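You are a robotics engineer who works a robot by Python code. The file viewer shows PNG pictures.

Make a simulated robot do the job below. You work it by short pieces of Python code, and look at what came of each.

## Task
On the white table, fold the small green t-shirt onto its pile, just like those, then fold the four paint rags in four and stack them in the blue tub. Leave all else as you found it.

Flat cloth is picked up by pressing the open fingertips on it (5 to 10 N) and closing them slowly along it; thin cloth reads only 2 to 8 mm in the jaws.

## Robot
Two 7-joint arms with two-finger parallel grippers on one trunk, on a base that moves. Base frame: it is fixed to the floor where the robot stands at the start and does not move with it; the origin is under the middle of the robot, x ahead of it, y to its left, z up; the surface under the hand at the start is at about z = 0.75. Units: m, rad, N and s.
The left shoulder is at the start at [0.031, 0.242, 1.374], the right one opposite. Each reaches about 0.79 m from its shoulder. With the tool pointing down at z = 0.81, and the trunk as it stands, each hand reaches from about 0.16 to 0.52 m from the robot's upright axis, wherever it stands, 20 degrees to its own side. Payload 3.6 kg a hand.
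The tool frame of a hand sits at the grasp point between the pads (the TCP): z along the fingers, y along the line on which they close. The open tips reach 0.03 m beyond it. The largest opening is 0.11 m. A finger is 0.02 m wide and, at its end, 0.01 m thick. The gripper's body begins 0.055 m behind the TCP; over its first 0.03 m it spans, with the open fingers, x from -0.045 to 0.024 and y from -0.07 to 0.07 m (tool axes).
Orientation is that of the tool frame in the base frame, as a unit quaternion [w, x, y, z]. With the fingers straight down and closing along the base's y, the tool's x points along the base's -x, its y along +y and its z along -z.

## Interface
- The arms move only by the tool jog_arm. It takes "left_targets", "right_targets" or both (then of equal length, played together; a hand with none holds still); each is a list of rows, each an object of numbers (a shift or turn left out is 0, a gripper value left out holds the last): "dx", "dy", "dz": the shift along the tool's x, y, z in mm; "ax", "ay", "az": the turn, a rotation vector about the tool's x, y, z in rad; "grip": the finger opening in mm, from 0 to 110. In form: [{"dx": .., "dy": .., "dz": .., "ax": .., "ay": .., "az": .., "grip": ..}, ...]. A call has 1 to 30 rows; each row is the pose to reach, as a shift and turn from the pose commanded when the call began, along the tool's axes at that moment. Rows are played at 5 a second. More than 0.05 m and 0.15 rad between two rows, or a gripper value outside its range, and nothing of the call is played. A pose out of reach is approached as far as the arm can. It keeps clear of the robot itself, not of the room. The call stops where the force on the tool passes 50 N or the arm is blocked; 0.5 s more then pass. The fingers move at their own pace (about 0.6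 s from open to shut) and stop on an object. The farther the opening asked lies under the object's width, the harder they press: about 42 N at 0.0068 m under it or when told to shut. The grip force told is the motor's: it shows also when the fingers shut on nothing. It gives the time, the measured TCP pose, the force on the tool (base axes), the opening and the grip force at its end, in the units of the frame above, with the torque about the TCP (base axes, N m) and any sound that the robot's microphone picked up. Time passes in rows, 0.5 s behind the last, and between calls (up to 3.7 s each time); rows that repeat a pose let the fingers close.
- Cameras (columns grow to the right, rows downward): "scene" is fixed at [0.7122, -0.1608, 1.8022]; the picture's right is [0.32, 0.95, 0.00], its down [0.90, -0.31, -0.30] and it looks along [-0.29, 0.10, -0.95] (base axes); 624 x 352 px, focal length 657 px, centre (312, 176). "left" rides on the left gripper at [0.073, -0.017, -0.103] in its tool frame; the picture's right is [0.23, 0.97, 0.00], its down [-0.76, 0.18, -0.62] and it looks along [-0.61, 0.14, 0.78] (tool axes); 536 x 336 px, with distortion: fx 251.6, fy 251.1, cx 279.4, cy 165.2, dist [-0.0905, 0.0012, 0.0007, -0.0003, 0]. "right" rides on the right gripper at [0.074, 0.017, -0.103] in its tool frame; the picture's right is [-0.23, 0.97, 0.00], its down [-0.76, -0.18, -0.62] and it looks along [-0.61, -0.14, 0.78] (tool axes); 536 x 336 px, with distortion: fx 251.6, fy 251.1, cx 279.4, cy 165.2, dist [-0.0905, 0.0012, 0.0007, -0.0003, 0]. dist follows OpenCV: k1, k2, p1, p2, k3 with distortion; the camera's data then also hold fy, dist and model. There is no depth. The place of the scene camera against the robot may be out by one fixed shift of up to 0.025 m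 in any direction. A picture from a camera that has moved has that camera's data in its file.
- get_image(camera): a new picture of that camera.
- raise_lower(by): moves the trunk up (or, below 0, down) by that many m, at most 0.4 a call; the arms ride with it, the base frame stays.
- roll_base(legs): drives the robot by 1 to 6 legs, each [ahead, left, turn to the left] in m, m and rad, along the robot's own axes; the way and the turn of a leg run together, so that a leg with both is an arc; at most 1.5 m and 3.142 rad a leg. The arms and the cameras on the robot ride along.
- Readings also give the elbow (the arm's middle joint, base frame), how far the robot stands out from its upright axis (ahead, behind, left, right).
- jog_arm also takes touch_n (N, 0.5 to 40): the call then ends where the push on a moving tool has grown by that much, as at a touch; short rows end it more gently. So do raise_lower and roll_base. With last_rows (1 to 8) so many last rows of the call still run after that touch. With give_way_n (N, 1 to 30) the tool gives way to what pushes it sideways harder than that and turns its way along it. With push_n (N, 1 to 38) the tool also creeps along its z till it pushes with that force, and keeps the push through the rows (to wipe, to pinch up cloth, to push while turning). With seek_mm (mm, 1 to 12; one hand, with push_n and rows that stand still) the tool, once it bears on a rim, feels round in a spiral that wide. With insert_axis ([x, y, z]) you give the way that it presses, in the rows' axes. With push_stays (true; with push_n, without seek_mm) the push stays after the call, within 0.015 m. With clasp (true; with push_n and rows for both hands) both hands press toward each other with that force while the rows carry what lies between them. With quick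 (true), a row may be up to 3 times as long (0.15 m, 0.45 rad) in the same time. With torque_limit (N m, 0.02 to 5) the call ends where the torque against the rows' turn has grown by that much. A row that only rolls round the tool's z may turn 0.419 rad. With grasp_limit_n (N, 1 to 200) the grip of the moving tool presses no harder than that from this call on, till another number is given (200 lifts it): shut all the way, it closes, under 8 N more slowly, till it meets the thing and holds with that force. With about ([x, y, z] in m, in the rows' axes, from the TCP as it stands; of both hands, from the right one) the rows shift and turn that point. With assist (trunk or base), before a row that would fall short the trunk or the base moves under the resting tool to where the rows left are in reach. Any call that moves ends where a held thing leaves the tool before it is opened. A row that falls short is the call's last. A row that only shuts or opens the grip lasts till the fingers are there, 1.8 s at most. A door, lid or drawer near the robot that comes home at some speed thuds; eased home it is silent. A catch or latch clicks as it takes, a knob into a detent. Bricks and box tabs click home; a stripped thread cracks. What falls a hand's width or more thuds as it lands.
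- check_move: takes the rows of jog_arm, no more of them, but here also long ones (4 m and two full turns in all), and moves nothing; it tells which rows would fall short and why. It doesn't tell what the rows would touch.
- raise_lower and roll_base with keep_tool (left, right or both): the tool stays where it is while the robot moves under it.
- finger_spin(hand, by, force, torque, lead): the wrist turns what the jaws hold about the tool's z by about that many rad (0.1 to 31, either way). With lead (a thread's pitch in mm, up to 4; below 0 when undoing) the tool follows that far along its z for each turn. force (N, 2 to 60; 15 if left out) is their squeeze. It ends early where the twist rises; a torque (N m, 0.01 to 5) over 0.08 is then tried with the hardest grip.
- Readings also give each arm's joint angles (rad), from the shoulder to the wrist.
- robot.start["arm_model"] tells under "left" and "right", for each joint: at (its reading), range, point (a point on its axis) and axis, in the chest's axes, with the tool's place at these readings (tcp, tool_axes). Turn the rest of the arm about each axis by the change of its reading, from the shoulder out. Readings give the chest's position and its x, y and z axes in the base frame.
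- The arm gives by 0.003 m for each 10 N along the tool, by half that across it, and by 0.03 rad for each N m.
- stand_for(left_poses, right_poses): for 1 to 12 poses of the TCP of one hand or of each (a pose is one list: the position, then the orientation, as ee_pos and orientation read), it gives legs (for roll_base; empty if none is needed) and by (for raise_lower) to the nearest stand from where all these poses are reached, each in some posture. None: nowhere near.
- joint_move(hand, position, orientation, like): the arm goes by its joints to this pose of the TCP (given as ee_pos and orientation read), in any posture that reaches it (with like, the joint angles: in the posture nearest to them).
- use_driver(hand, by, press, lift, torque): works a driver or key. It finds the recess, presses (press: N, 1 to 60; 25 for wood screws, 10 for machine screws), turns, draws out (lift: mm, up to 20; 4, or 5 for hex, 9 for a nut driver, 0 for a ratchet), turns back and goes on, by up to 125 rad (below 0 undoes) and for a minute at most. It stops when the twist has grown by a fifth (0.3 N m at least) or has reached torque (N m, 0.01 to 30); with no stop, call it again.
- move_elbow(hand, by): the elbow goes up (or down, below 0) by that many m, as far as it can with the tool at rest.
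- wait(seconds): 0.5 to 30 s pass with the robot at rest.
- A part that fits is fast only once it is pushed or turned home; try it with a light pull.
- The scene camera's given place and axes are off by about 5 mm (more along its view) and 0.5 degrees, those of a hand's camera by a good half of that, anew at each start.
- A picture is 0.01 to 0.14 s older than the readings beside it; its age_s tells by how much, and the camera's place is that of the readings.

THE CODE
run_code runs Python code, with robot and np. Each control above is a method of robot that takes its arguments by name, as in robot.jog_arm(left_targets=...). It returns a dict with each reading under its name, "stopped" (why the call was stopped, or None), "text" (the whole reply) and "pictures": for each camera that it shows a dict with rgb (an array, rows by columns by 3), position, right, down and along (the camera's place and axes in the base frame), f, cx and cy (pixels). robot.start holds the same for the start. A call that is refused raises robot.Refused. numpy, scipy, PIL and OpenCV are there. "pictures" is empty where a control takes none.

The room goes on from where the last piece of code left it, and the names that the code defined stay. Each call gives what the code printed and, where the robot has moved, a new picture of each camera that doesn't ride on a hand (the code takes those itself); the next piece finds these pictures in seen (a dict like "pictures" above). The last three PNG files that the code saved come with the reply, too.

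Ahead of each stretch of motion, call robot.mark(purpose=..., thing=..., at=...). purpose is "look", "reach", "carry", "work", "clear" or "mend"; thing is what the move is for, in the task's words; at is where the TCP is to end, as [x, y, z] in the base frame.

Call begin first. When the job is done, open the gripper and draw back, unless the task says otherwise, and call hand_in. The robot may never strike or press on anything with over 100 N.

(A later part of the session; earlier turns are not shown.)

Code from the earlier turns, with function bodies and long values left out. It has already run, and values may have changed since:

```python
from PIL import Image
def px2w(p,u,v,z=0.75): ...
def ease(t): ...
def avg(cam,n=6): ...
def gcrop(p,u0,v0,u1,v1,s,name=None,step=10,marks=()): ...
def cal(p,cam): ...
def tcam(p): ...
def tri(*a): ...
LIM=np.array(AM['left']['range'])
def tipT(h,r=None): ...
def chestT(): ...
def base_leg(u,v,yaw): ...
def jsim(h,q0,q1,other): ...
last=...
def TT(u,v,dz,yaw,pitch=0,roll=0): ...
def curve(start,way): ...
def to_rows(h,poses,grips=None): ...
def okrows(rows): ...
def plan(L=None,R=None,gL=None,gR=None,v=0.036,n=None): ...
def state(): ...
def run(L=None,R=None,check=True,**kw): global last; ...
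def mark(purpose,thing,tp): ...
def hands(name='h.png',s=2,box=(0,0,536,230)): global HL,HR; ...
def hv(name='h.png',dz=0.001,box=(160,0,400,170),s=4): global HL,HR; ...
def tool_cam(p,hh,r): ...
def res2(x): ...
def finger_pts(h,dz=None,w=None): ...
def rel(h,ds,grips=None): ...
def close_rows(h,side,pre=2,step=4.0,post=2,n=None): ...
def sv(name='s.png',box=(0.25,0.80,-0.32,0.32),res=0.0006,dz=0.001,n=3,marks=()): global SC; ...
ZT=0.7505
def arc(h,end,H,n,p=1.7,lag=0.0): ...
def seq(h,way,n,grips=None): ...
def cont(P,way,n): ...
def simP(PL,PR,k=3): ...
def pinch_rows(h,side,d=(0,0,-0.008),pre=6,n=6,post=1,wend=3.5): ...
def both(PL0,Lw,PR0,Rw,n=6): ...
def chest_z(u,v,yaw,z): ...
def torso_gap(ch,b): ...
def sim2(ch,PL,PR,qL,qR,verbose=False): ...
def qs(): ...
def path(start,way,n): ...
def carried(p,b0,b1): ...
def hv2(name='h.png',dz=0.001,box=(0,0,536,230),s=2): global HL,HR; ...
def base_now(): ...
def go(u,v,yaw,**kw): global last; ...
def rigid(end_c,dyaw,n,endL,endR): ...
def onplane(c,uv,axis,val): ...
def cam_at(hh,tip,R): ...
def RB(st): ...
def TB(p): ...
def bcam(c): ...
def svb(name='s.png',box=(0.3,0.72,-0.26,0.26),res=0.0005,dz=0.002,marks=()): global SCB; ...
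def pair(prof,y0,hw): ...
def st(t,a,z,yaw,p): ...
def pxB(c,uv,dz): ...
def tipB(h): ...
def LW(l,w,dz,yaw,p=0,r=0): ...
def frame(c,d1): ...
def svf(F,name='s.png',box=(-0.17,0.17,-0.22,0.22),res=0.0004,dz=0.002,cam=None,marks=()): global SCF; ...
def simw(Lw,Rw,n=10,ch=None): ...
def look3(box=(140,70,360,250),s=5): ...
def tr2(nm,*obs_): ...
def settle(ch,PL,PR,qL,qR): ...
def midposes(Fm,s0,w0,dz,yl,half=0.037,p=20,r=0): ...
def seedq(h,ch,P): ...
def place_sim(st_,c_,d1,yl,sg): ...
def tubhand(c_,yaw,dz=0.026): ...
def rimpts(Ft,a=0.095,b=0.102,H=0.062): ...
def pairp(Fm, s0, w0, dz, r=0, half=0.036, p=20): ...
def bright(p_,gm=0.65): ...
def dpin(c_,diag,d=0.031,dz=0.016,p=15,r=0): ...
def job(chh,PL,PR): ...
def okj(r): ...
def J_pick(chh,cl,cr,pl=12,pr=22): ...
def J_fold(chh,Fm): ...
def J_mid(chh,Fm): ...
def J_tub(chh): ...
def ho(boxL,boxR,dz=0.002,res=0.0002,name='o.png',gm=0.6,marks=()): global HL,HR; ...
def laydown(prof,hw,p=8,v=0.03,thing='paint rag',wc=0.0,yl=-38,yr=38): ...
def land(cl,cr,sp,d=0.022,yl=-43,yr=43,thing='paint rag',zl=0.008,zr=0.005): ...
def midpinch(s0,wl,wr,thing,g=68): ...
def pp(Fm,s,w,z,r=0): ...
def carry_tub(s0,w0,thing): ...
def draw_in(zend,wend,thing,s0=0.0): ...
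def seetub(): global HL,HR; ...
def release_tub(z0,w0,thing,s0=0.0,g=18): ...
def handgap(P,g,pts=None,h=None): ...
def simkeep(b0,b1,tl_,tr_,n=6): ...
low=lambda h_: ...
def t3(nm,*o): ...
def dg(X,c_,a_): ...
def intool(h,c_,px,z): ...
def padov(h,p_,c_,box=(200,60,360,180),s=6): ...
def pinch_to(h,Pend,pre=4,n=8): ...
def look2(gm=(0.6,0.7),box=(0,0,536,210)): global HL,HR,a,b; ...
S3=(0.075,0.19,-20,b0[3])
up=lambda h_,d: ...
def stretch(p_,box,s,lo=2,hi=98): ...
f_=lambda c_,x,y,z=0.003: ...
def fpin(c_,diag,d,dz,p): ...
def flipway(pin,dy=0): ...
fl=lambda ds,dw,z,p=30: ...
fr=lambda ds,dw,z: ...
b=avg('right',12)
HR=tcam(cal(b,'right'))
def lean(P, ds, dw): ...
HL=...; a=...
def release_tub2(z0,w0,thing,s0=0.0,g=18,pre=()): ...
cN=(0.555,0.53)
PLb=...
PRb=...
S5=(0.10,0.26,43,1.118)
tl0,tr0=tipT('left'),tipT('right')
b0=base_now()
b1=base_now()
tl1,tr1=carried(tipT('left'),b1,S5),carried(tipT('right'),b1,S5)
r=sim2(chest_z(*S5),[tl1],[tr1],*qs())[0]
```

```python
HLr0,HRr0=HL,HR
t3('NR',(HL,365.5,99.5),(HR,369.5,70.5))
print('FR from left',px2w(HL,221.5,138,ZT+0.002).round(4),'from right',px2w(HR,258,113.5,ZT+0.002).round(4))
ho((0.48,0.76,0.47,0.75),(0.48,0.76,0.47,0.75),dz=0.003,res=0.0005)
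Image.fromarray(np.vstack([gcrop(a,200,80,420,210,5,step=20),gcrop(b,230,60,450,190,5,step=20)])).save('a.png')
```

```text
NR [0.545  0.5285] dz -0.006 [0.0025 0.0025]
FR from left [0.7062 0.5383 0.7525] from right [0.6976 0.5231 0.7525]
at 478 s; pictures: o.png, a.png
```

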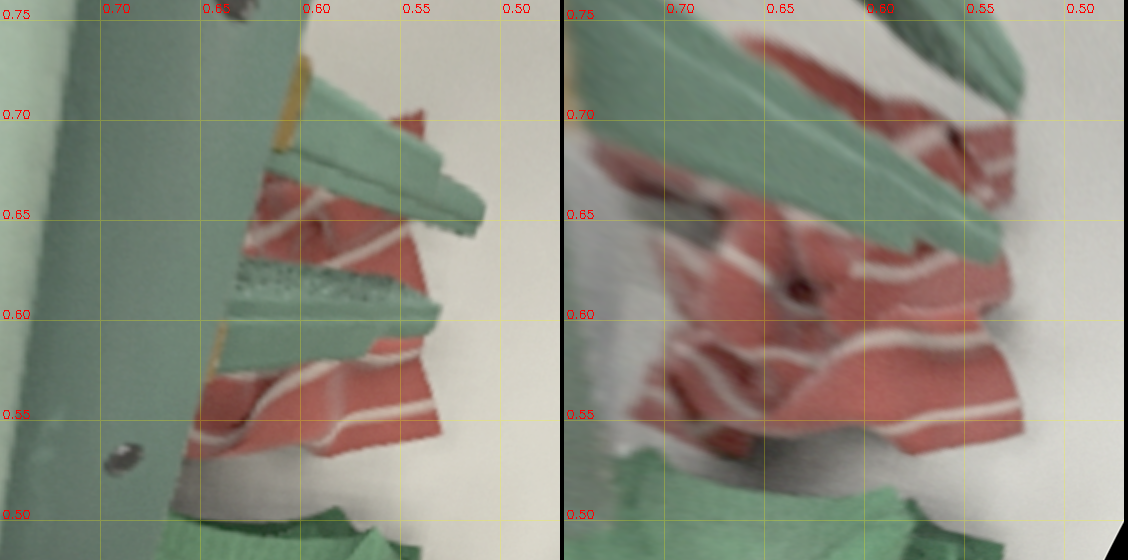

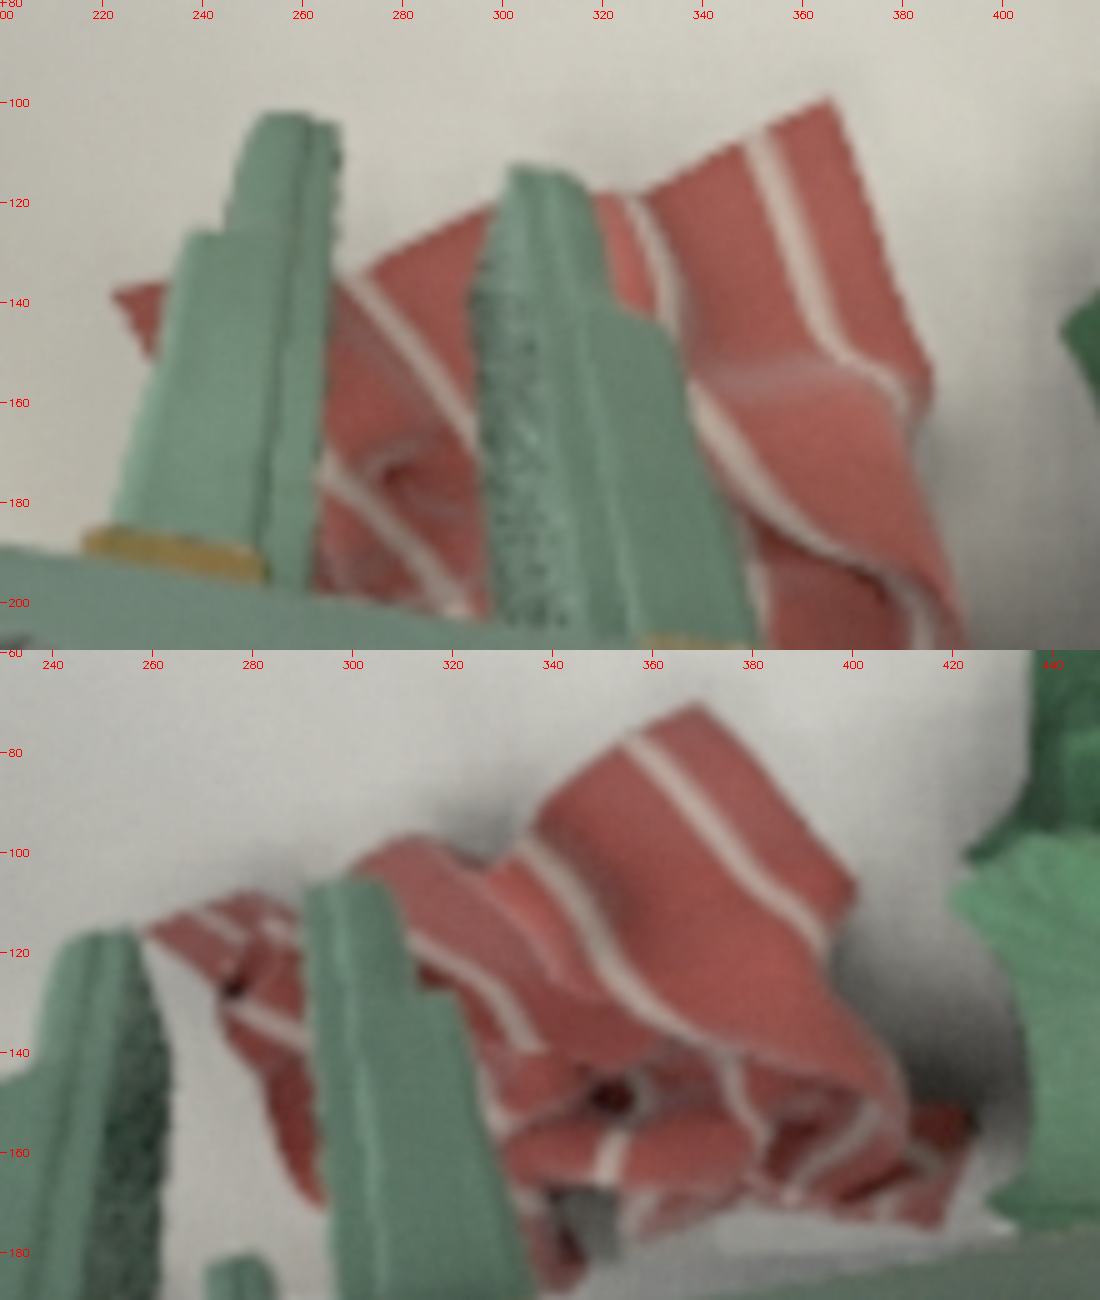

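```python
Image.fromarray(np.hstack([gcrop(a,400,60,536,210,5,step=20),gcrop(b,400,25,536,175,5,step=20)])).save('a.png')
t3('shirt tip',(HL,421.5,123),(HR,419.5,109))
t3('pile corner',(HL,429,98),(HR,436,57))
t3('dark tip',(HL,411,146),(HR,422,101))
```

```text
shirt tip [0.5062 0.5543] dz 0.0372 [0.0029 0.0029]
pile corner [0.4868 0.5388] dz -0.0061 [0.0025 0.0025]
dark tip [0.5097 0.581 ] dz 0.0005 [0.0029 0.0029]
at 478 s; pictures: a.png
```

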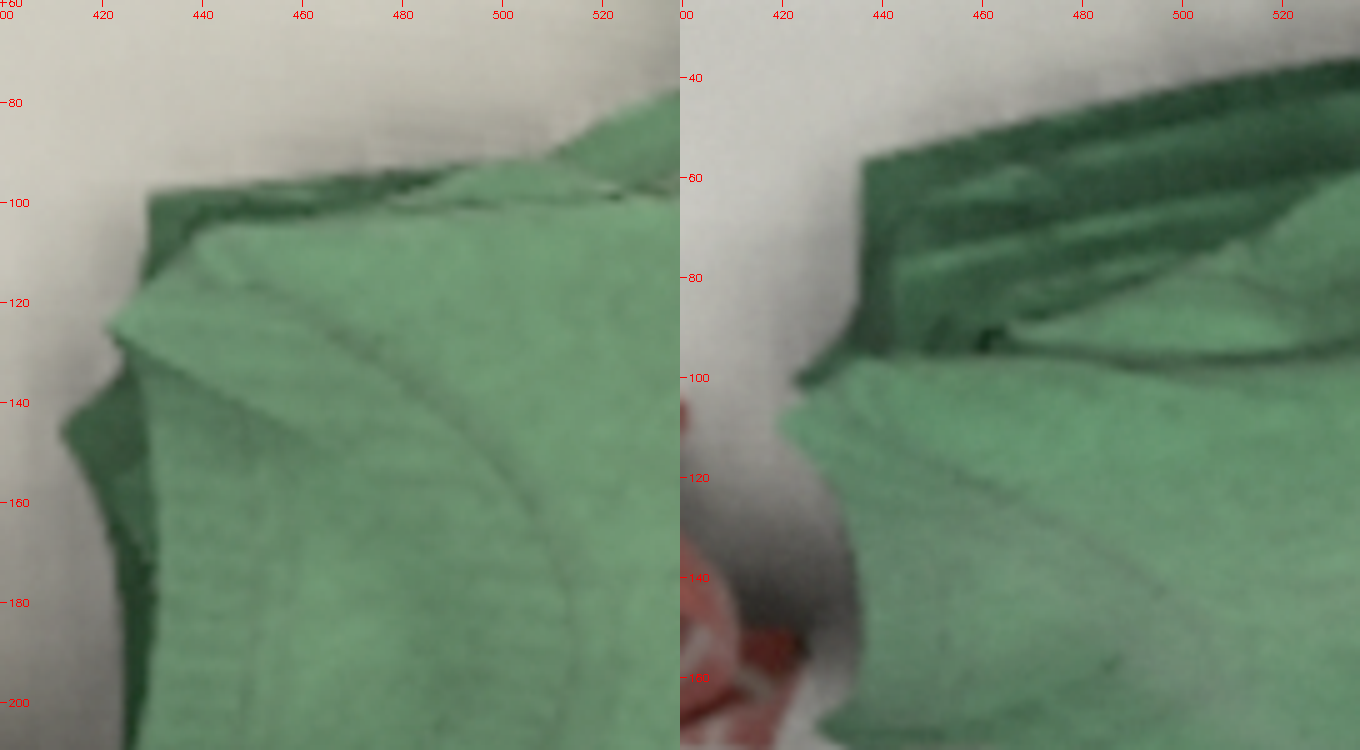

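```python
cN=(0.543,0.527);cF=(0.703,0.532)
for yl,yr,pl_,pr_ in ((58,135,15,15),(58,125,15,15),(55,125,18,18),(62,120,15,15)):
    hl=dpin(cN,yl,0.030,0.05,pl_);hr=dpin(cF,yr,0.030,0.05,pr_)
    Lw=[hl];Rw=[TT(0.63,0.40,0.13,85,15),TT(0.70,0.47,0.10,118,15),hr]
    print(yl,yr,simw(Lw,Rw,14)[0],job(chestT(),[hl],[hr]))
```

```text
58 135 {'e': 0.0, 'gap': 0.026, 'vmax': 0.719, 'tg': 0.088, 'zmin': 0.919, 'lim': 0.217, 'umax': 0.786} {'e': 0.0, 'gap': 0.026, 'vmax': 0.703, 'tg': 0.088, 'zmin': 0.963, 'lim': 0.217, 'umax': 0.783}
58 125 {'e': 0.0, 'gap': 0.022, 'vmax': 0.719, 'tg': 0.088, 'zmin': 0.918, 'lim': 0.217, 'umax': 0.784} {'e': 0.0, 'gap': 0.022, 'vmax': 0.703, 'tg': 0.088, 'zmin': 0.963, 'lim': 0.217, 'umax': 0.773}
55 125 {'e': 0.0, 'gap': 0.029, 'vmax': 0.72, 'tg': 0.089, 'zmin': 0.914, 'lim': 0.22, 'umax': 0.784} {'e': 0.0, 'gap': 0.029, 'vmax': 0.705, 'tg': 0.089, 'zmin': 0.959, 'lim': 0.225, 'umax': 0.776}
62 120 {'e': 0.0, 'gap': 0.019, 'vmax': 0.72, 'tg': 0.087, 'zmin': 0.917, 'lim': 0.21, 'umax': 0.784} {'e': 0.0, 'gap': 0.019, 'vmax': 0.701, 'tg': 0.087, 'zmin': 0.963, 'lim': 0.21, 'umax': 0.772}
at 478 s; pictures: none, as the robot has not moved
```

```python
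hl=dpin(cN,56,0.026,0.065,17);hr=dpin((0.707,0.532),130,0.024,0.065,17)
Lw=[hl];Rw=[TT(0.63,0.40,0.13,85,15),TT(0.70,0.47,0.10,118,16),hr]
r=simw(Lw,Rw,20)[0];print(r)
mark('reach','red paint rag',hl)
run(*plan(Lw,Rw,gL=40,gR=40,v=0.032))
ho((0.51,0.63,0.50,0.62),(0.63,0.75,0.50,0.62),dz=0.002,res=0.0002)
look2()
```

```text
{'e': 0.0, 'gap': 0.031, 'vmax': 0.721, 'tg': 0.09, 'zmin': 0.925, 'lim': 0.22, 'umax': 0.789}
t=481.5 stop None []
  left tip [0.5575 0.5485 0.8153] dz 0.0648 F [ 0.1  0.4 -0.4] w 40.3 q [ 1.83 -0.22 -1.95  1.22  1.88 -1.49  2.16] elb [0.29 0.64 1.12]
  right tip [0.6908 0.5507 0.8154] dz 0.0649 F [ 0.2 -0.2 -0.3] w 40.3 q [ 1.27  0.44 -0.83  1.13  1.84 -1.99 -0.39] elb [0.6  0.25 0.99]
at 482 s; pictures: scene, o.png, h.png
```

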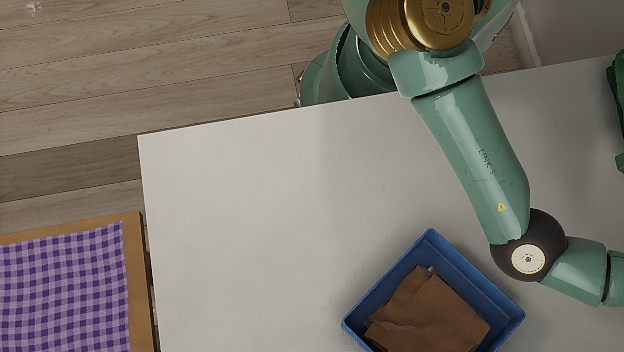

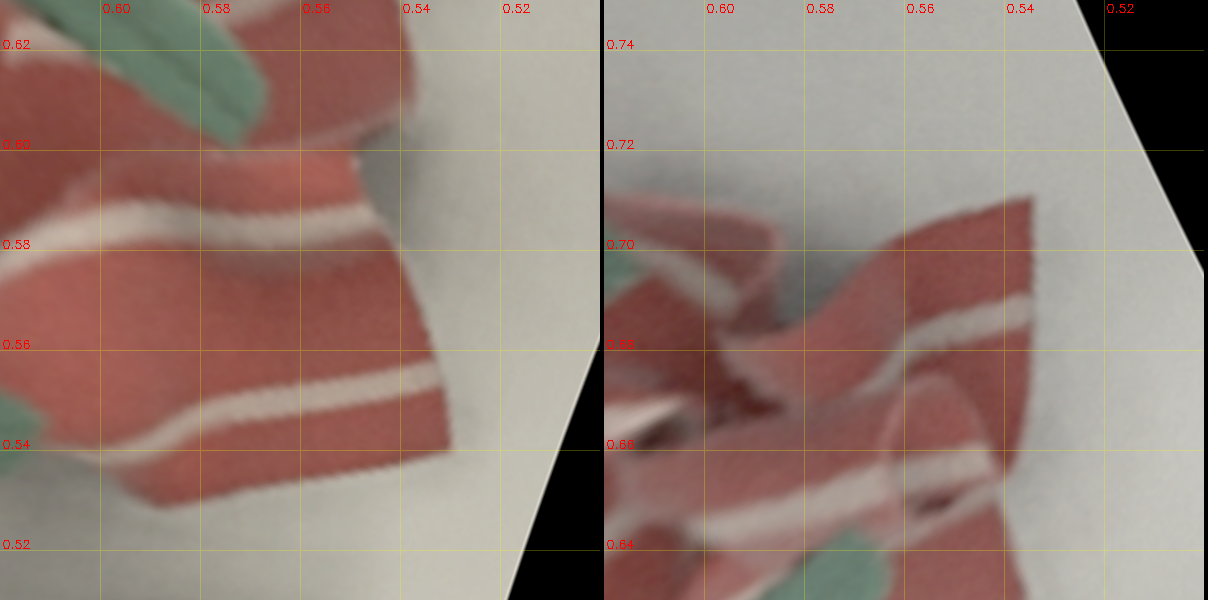

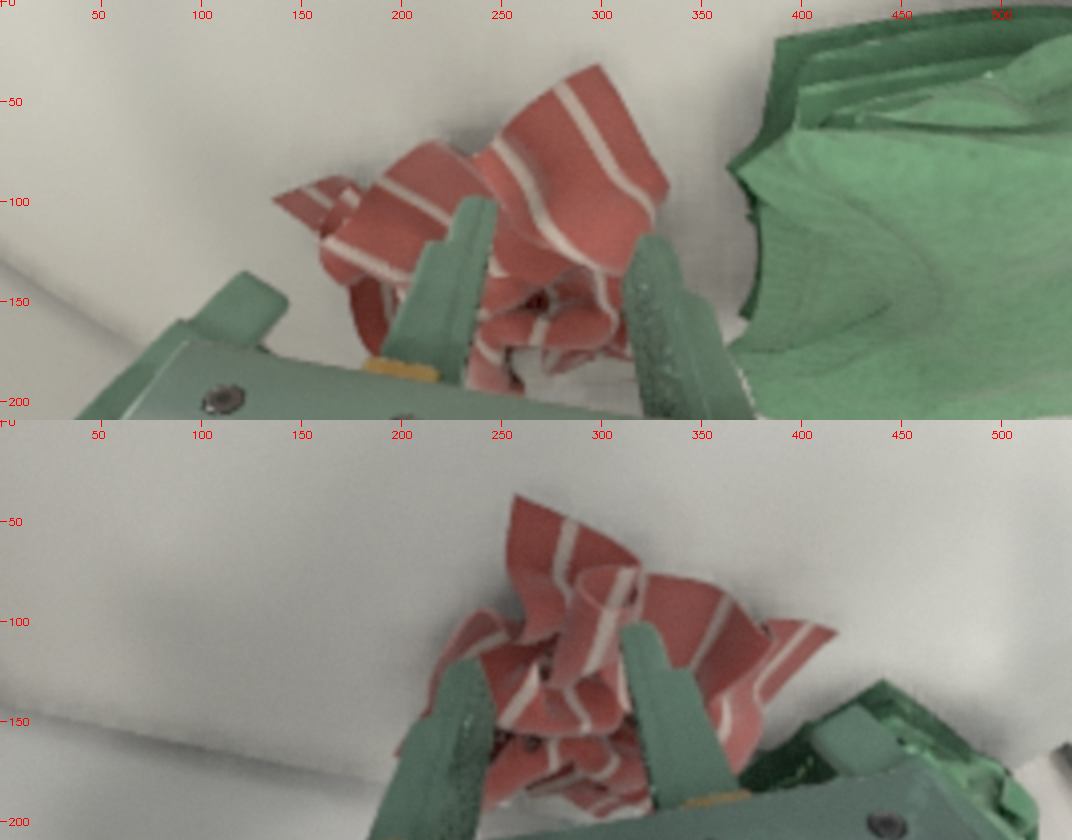

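```python
Image.fromarray(np.hstack([gcrop(a,120,60,220,150,6,step=10),gcrop(b,225,25,345,115,6,step=10)])).save('a.png')
t3('FR',(HL,135.5,99),(HR,257,37))
t3('NR',(HL,298.5,31.5),(HR,418.5,105.5))
print(px2w(HL,135.5,99,ZT+0.002).round(4),px2w(HR,257,37,ZT+0.002).round(4),px2w(HL,298.5,31.5,ZT+0.002).round(4),px2w(HR,418.5,105.5,ZT+0.002).round(4),HR['position'].round(3))
```

```text
FR [0.7087 0.5398] dz -0.0067 [0.0011 0.0011]
NR [0.5411 0.5315] dz -0.0037 [0.0011 0.0011]
[0.6993 0.5365 0.7525] [0.7107 0.5345 0.7525] [0.5401 0.53   0.7525] [0.5484 0.5279 0.7525] [0.748 0.456 0.92 ]
at 482 s; pictures: a.png
```

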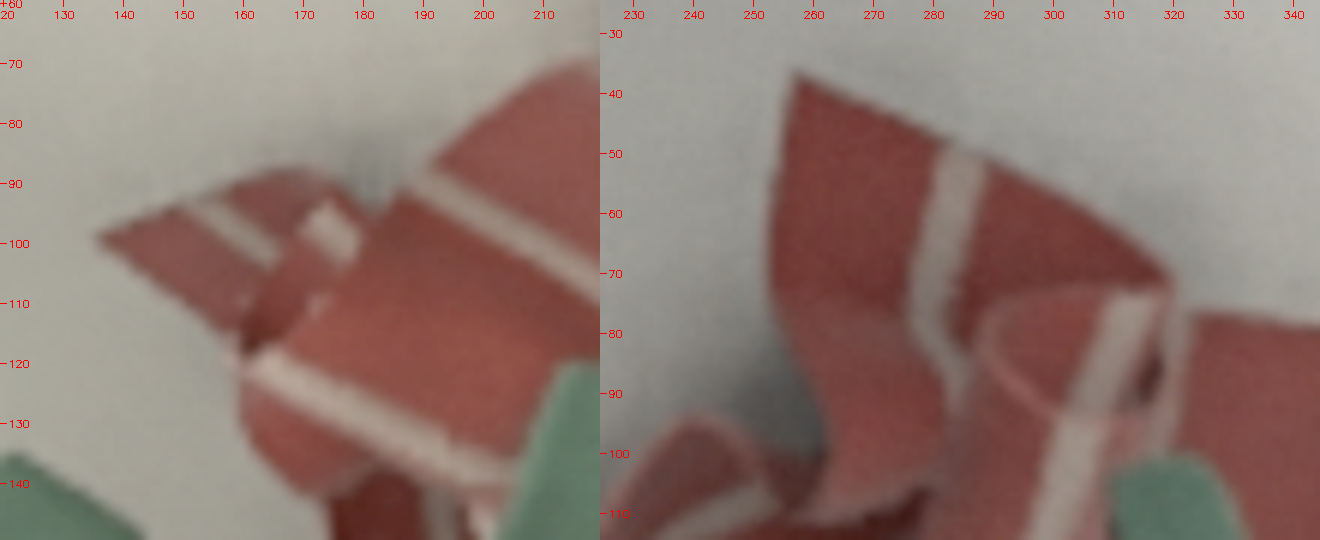

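```python
t3('apex',(HL,168,96),(HR,289,80))
cN=(0.540,0.530);cF=(0.7107,0.5345)
hl=dpin(cN,56,0.032,0.011,16);hr=dpin(cF,138,0.011,0.011,2)
Lw=[hl];Rw=[dpin(cF,136,0.004,0.035,6),hr]
r=simw(Lw,Rw+[dpin(cF,138,-0.028,0.0,2),dpin(cF,136,-0.008,0.0,16)],20)[0];print(r)
if r['e']<0.002 and r['gap']>0.015:
    mark('reach','red paint rag',hl)
    run(*plan(Lw,Rw,gL=40,gR=0,v=0.02))
    a=bright(avg('left',5));b=bright(avg('right',5));HL=tcam(cal(a,'left'));HR=tcam(cal(b,'right'))
    Image.fromarray(np.hstack([padov('left',a,HL,box=(200,50,360,190),s=4),padov('right',b,HR,box=(200,50,360,190),s=4)])).save('a.png')
```

```text
apex [0.6728 0.5529] dz -0.0019 [0.0051 0.0051]
{'e': 0.0, 'gap': 0.039, 'vmax': 0.707, 'tg': 0.087, 'zmin': 0.912, 'lim': 0.221, 'umax': 0.822}
t=483.1 stop None []
  left tip [0.5574 0.5562 0.7614] dz 0.0109 F [ 0.5  0.9 -0.6] w 40.3 q [ 1.71 -0.24 -1.98  1.12  1.79 -1.42  2.09] elb [0.29 0.63 1.08]
  right tip [0.7022 0.5417 0.762 ] dz 0.0115 F [ 0.  -0.1 -0.3] w 0.0 q [ 1.27  0.35 -0.94  1.01  1.62 -1.98 -0.52] elb [0.59 0.27 0.98]
at 483 s; pictures: scene, a.png
```

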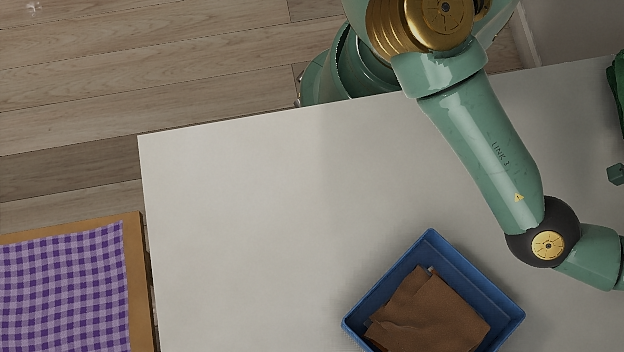

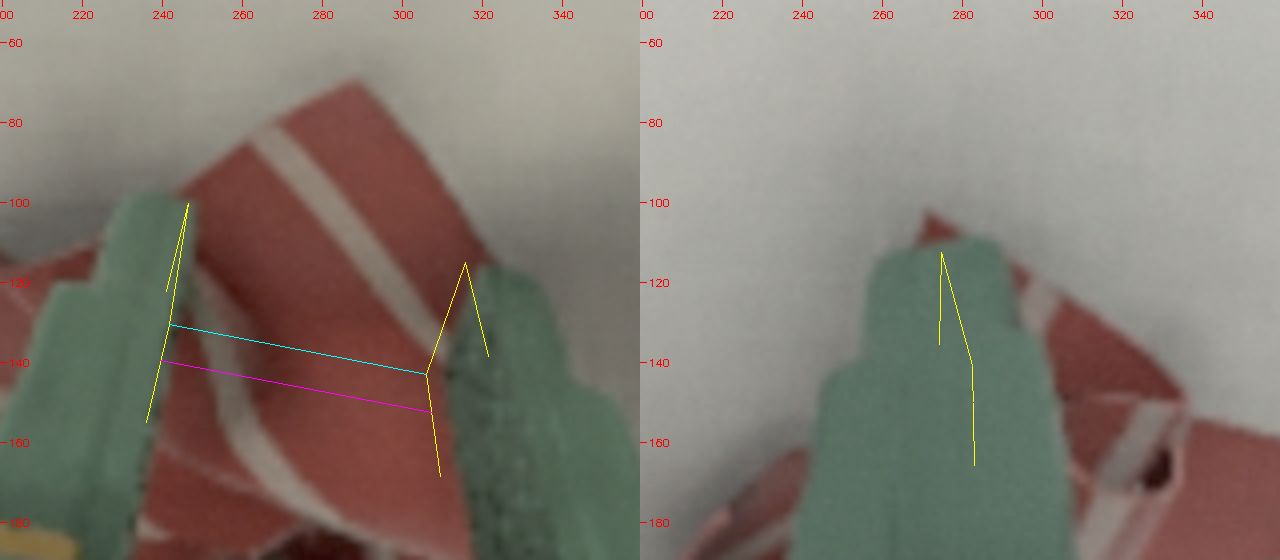

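```python
Lr=pinch_rows('left',0,(0,0,-0.009),n=8,pre=5)
t,R=tipT('right');d0=np.array([0,0,-0.009]);e=np.array([np.cos(np.radians(-42)),np.sin(np.radians(-42)),0])
P=[(t+d0*0.6,R)]+[(t+d0,R)]*4+[(t+d0+e*0.036*ease((i+1)/8),R) for i in range(8)];P.append(P[-1])
mark('work','red paint rag',P[-1])
run(Lr,to_rows('right',P),push_n=7)
a=bright(avg('left',5));b=bright(avg('right',5));HL=tcam(cal(a,'left'));HR=tcam(cal(b,'right'))
Image.fromarray(np.vstack([gcrop(a,100,30,450,190,3,step=50),gcrop(b,130,50,480,210,3,step=50)])).save('a.png')
```

```text
t=486.2 stop None []
  left tip [0.5574 0.5569 0.7527] dz 0.0022 F [1.6 0.2 5. ] w 1.6 q [ 1.68 -0.24 -1.99  1.1   1.76 -1.41  2.09] elb [0.29 0.63 1.07]
  right tip [0.7281 0.5198 0.7506] dz 0.0001 F [-1.5  1.2  8.2] w 0.0 q [ 1.25  0.39 -0.92  0.96  1.59 -1.93 -0.64] elb [0.59 0.26 0.98]
at 486 s; pictures: scene, a.png
```

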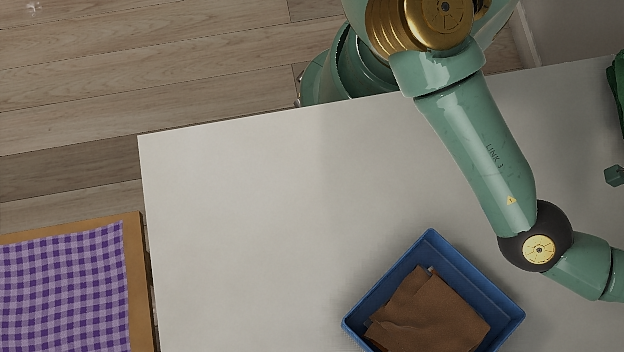

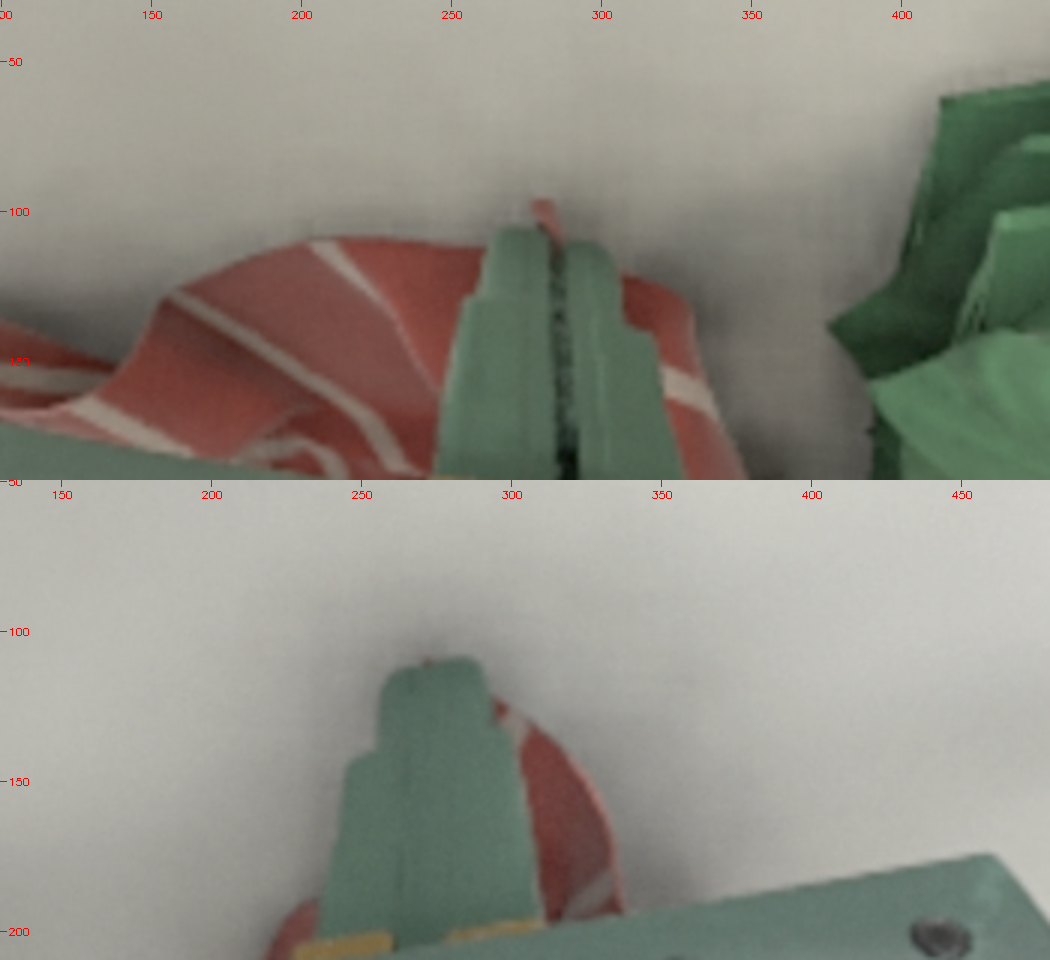

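```python
cF=(0.736,0.5125)
t,R=tipT('right')
Rw=[(t+[0,0,0.012],R),dpin(cF,136,0.022,0.034,16)]
mark('reach','red paint rag',Rw[-1])
P=[Rw[0]]+path(Rw[0],[Rw[1]],3)
run(None,to_rows('right',P,[None,40,40,40]))
ho(None,(0.65,0.77,0.48,0.60),dz=0.002,res=0.0002)
look2()
```

```text
t=487.5 stop None []
  left tip [0.5576 0.5569 0.7527] dz 0.0022 F [ 0.6 -0.2  6.3] w 1.6 q [ 1.69 -0.24 -1.99  1.1   1.77 -1.41  2.09] elb [0.29 0.63 1.07]
  right tip [0.7217 0.5259 0.781 ] dz 0.0305 F [-0.1 -0.2 -0.3] w 40.0 q [ 1.25  0.44 -0.8   0.95  1.79 -1.96 -0.67] elb [0.6  0.25 0.98]
at 487 s; pictures: scene, o.png, h.png
```

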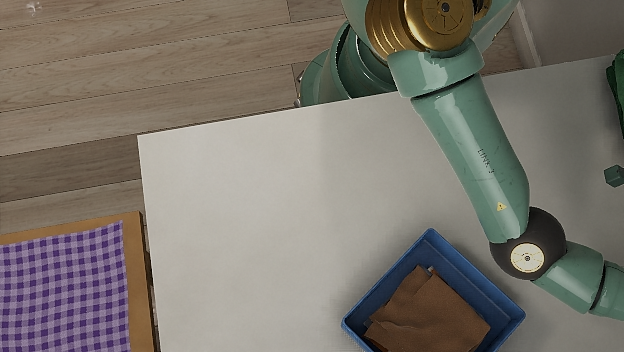

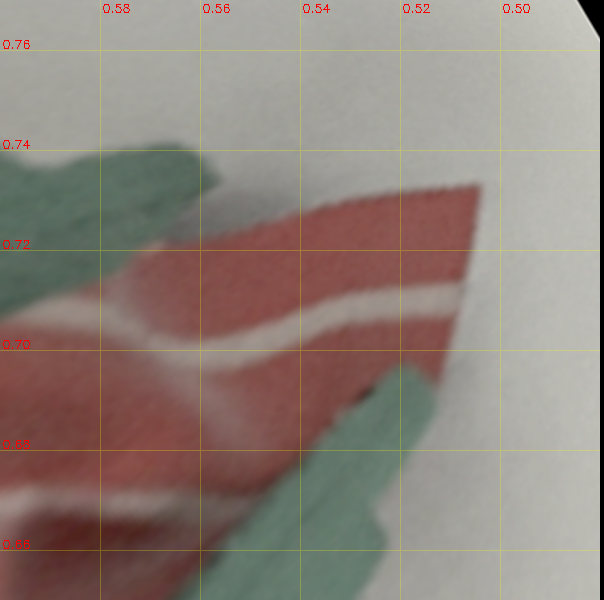

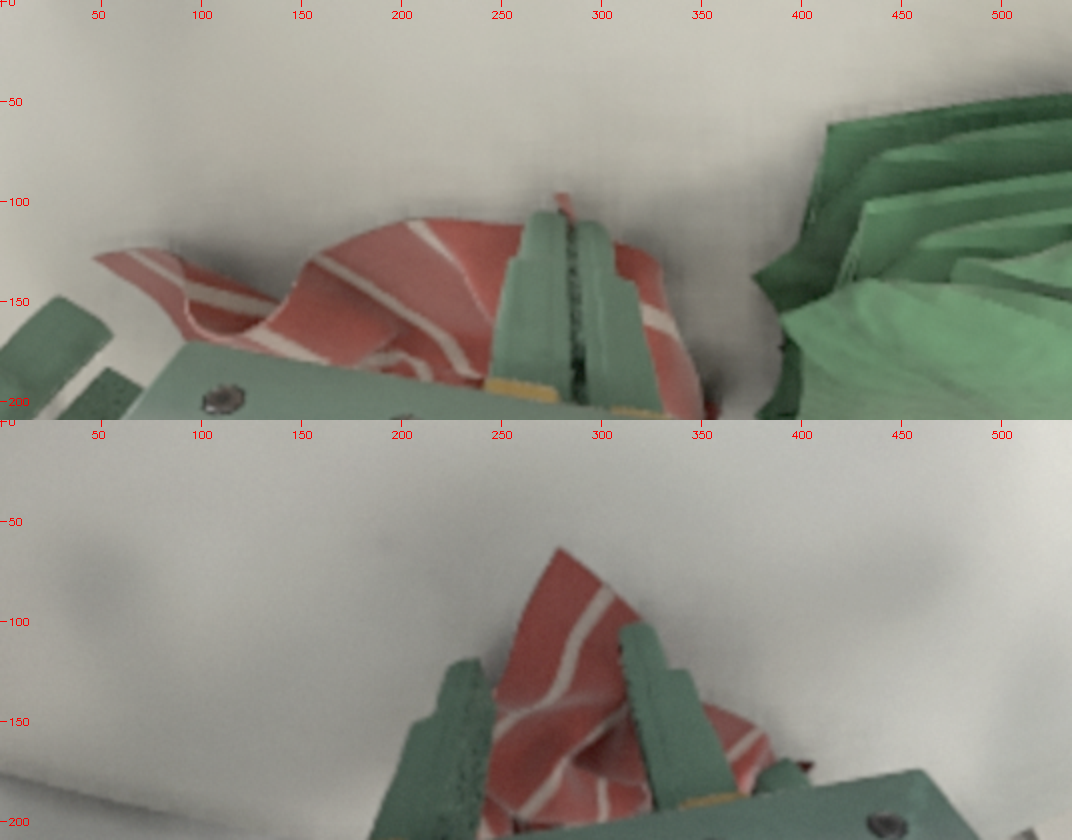

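```python
a=bright(avg('left',8));b=bright(avg('right',8));HL=tcam(cal(a,'left'));HR=tcam(cal(b,'right'))
Image.fromarray(np.hstack([gcrop(a,30,100,170,200,5,step=20),gcrop(b,235,55,365,180,4,step=20)])).save('a.png')
t3('FR',(HL,45.5,128.5),(HR,278.5,63))
t3('stripe1 right edge',(HL,64,124),(HR,303,83))
print(px2w(HR,278.5,63,ZT+0.002).round(4))
```

```text
FR [0.7305 0.5082] dz -0.0047 [0.0009 0.0009]
stripe1 right edge [0.7083 0.5117] dz -0.0044 [0.0005 0.0005]
[0.7333 0.5039 0.7525]
at 487 s; pictures: a.png
```

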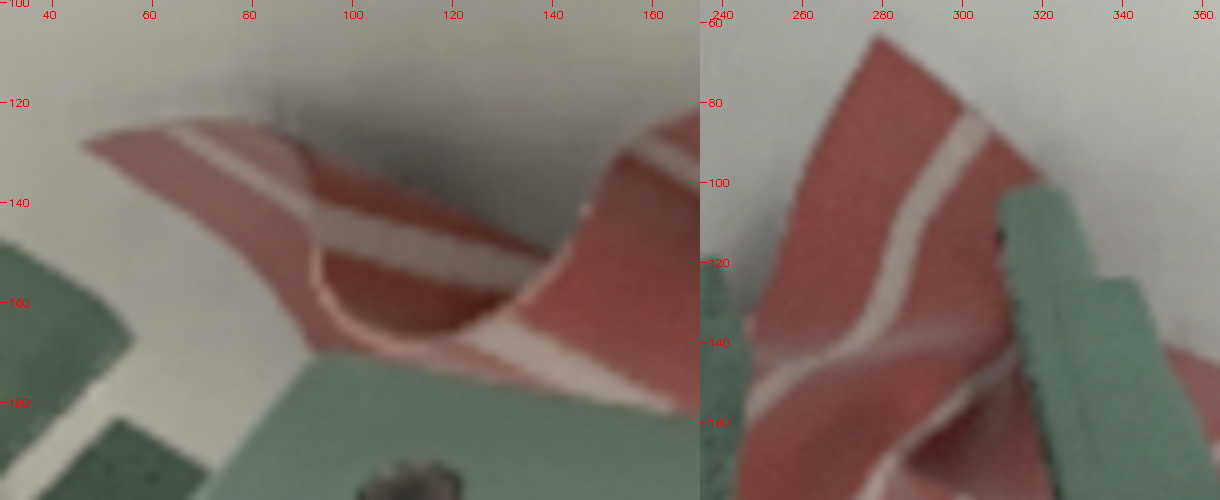

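```python
cF=(0.7325,0.505)
t,R=tipT('right')
P0=dpin(cF,133,0.033,0.011,14)
mark('reach','red paint rag',dpin(cF,133,0.033,0.0,14))
run(None,to_rows('right',path((t,R),[P0],2),[37,37]))
b=bright(avg('right',5));HR=tcam(cal(b,'right'));im1=padov('right',b,HR,box=(200,50,360,190),s=4)
print(intool('right',HR,(278,80),0.002))
Image.fromarray(im1).save('a.png')
```

```text
t=488.4 stop None []
  left tip [0.5577 0.5569 0.7527] dz 0.0022 F [0.5 0.4 6.1] w 1.6 q [ 1.69 -0.24 -1.99  1.1   1.77 -1.41  2.09] elb [0.29 0.63 1.07]
  right tip [0.7093 0.529  0.7614] dz 0.0109 F [ 0.1 -0.2 -0.2] w 37.1 q [ 1.2   0.44 -0.82  1.03  1.72 -1.9  -0.6 ] elb [0.6  0.24 0.97]
(-0.0254, 0.0059)
at 488 s; pictures: scene, a.png
```

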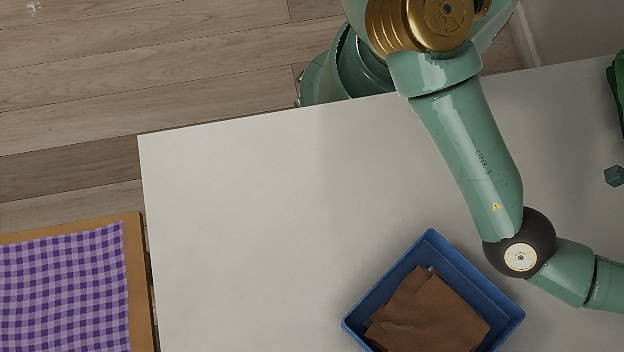

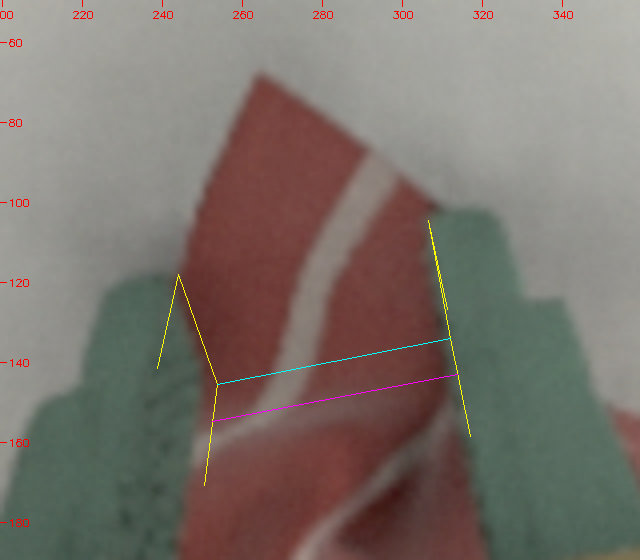

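```python
print(intool('right',HR,(264.5,67),0.002))
run(None,pinch_rows('right',0,(0,0,-0.009),n=8,pre=5),push_n=8)
hv2(dz=None,box=(100,0,450,190),s=3)
```

```text
(-0.0349, 0.0009)
t=496.3 stop None []
  left tip [0.5572 0.5568 0.7527] dz 0.0022 F [0.4 0.3 5.5] w 1.6 q [ 1.69 -0.24 -1.99  1.1   1.77 -1.41  2.09] elb [0.29 0.63 1.07]
  right tip [0.7089 0.5304 0.7529] dz 0.0024 F [-1.1 -1.6  7.2] w 3.2 q [ 1.2   0.42 -0.82  1.    1.7  -1.87 -0.63] elb [0.59 0.24 0.97]
at 496 s; pictures: scene, h.png
```

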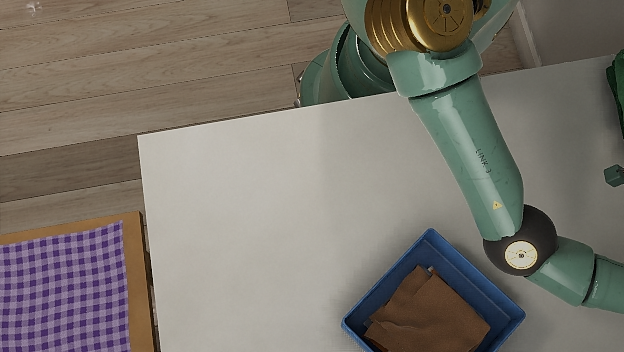

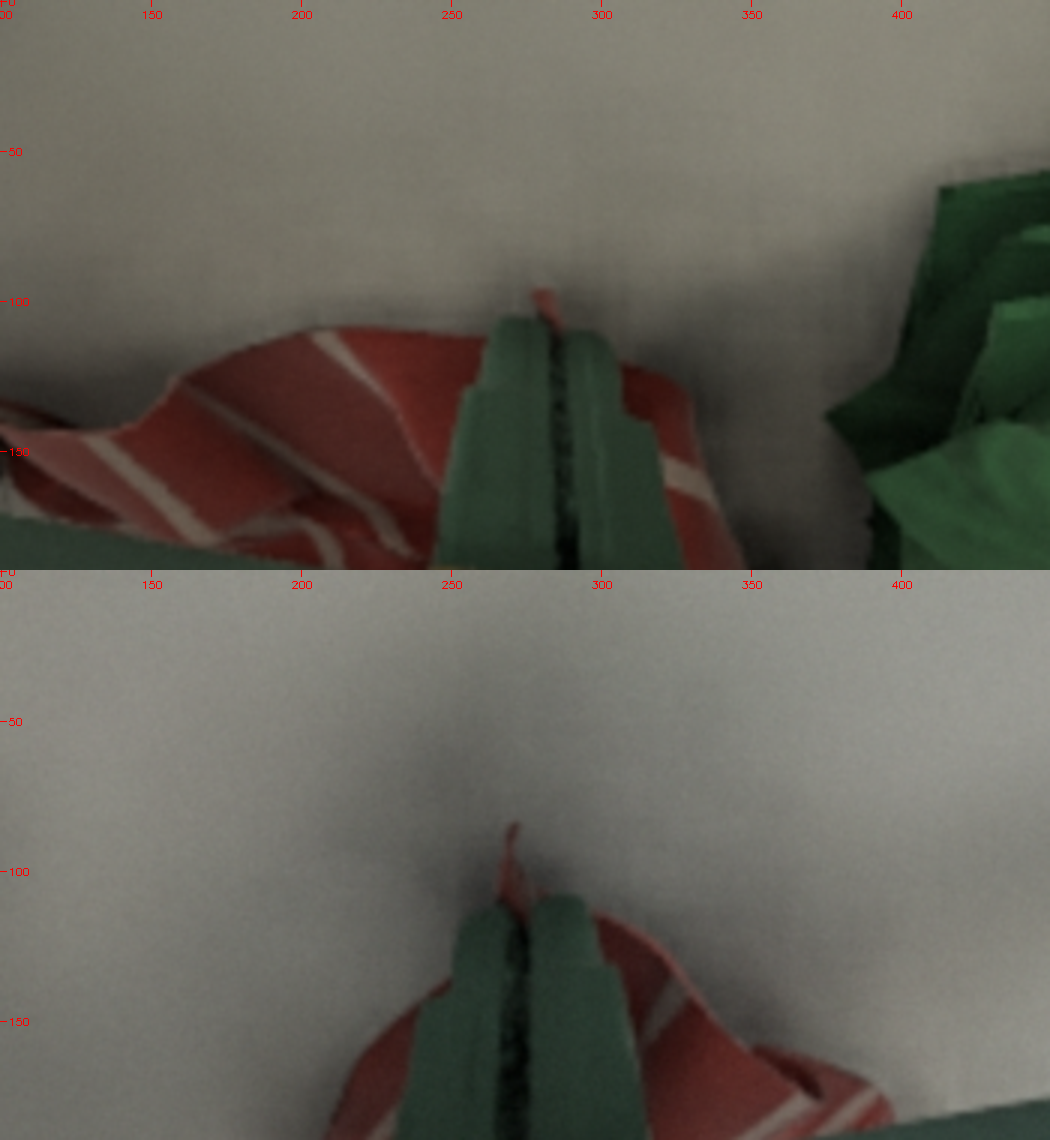

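```python
F=frame((0.505,-0.045),25)
bn=base_now()
tl=carried(F(-0.11,0.094,0.35,-38,8),S3,bn);tr_=carried(F(-0.11,-0.094,0.347,38,8),S3,bn)
print(tl[0].round(3),tr_[0].round(3))
Lw=[TT(0.552,0.553,0.07,55,13),TT(0.535,0.545,0.19,53,10),TT(0.495,0.505,0.305,51,8),tl]
Rw=[TT(0.718,0.530,0.07,132,13),TT(0.712,0.528,0.19,130,10),TT(0.678,0.494,0.303,128,8),tr_]
r,sp=simw(Lw,Rw,20);print(r,sp)
if r['e']<0.002 and r['vmax']<0.735 and max(sp)<0.192:
    mark('carry','red paint rag',tl)
    run(*plan(Lw,Rw,v=0.028))
    a=bright(avg('left',5));b=bright(avg('right',5));HL=tcam(cal(a,'left'));HR=tcam(cal(b,'right'))
    Image.fromarray(np.vstack([gcrop(a,0,0,536,230,2,step=50),gcrop(b,0,0,536,230,2,step=50)])).save('h.png')
```

```text
[0.403 0.433 1.102] [0.591 0.427 1.1  ]
{'e': 0.0, 'gap': 0.06, 'vmax': 0.729, 'tg': 0.071, 'zmin': 0.914, 'lim': 0.076, 'umax': 0.812} [0.157, 0.161, 0.164, 0.168, 0.17, 0.172, 0.174, 0.176, 0.179, 0.181, 0.182, 0.183, 0.184, 0.185, 0.186, 0.187, 0.187, 0.188, 0.188, 0.188]
t=500.0 stop None []
  left tip [0.4036 0.4347 1.1001] dz 0.3496 F [ 0.6  0.6 -0.1] w 1.6 q [ 2.53 -0.03 -1.56  1.69  2.75 -1.83  2.4 ] elb [0.2  0.63 1.33]
  right tip [0.5888 0.4284 1.0956] dz 0.3451 F [ 0.3 -0.3 -0.6] w 3.2 q [ 2.13  0.84 -1.36  1.78  2.82 -2.33  0.46] elb [0.64 0.14 1.2 ]
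at 500 s; pictures: scene, h.png
```

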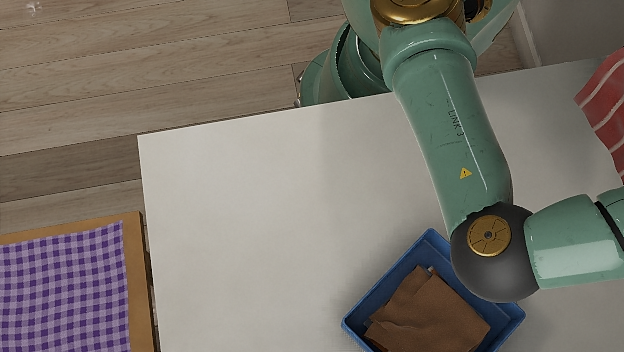

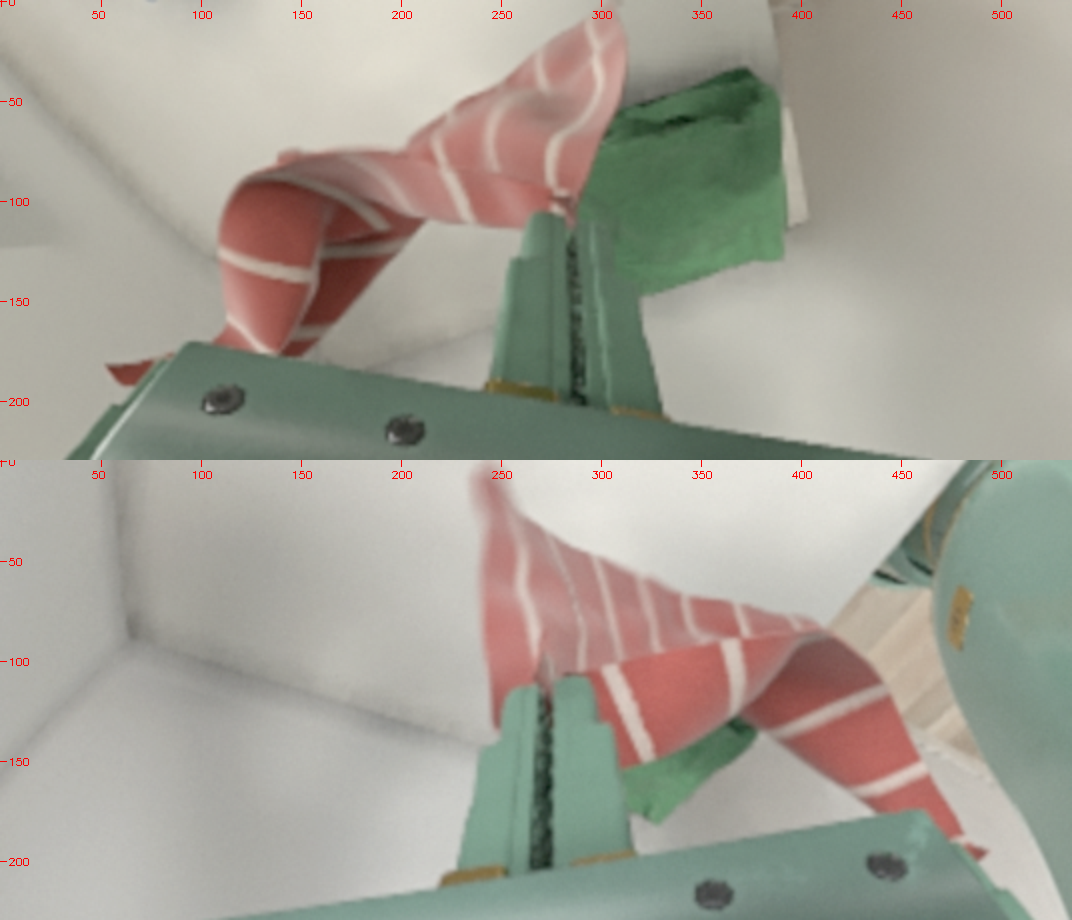

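```python
mark('carry','red paint rag',F(-0.11,0.094,0.35,-38,8))
go(*S3[:3])
print(F.inv(tipT('left')[0]).round(4),F.inv(tipT('right')[0]).round(4))
a=bright(avg('left',5));b=bright(avg('right',5));HL=tcam(cal(a,'left'));HR=tcam(cal(b,'right'))
Image.fromarray(np.vstack([gcrop(a,0,0,536,230,2,step=50),gcrop(b,0,0,536,230,2,step=50)])).save('h.png')
ps=bright(avg('scene',4));SC=tcam(cal(ps,'scene'));gcrop(ps,130,40,400,280,4,'s.png',step=20)
```

```text
leg [-0.037 -0.07  -1.103] stop None base [  0.073   0.19  -20.004   1.118]
  left tip [ 0.3689 -0.0046  1.0999] dz 0.3494 F [ 0.2 -0.3 -0.3] w 1.3 q [ 2.53 -0.03 -1.56  1.69  2.75 -1.83  2.4 ] elb [0.45 0.27 1.32]
  right tip [ 0.4473 -0.1725  1.0953] dz 0.3448 F [ 0.  -0.3 -0.6] w 2.9 q [ 2.13  0.84 -1.37  1.78  2.82 -2.32  0.46] elb [ 0.21 -0.34  1.2 ]
[-0.1063  0.0942] [-0.1062 -0.0911]
at 504 s; pictures: scene, h.png, s.png
```

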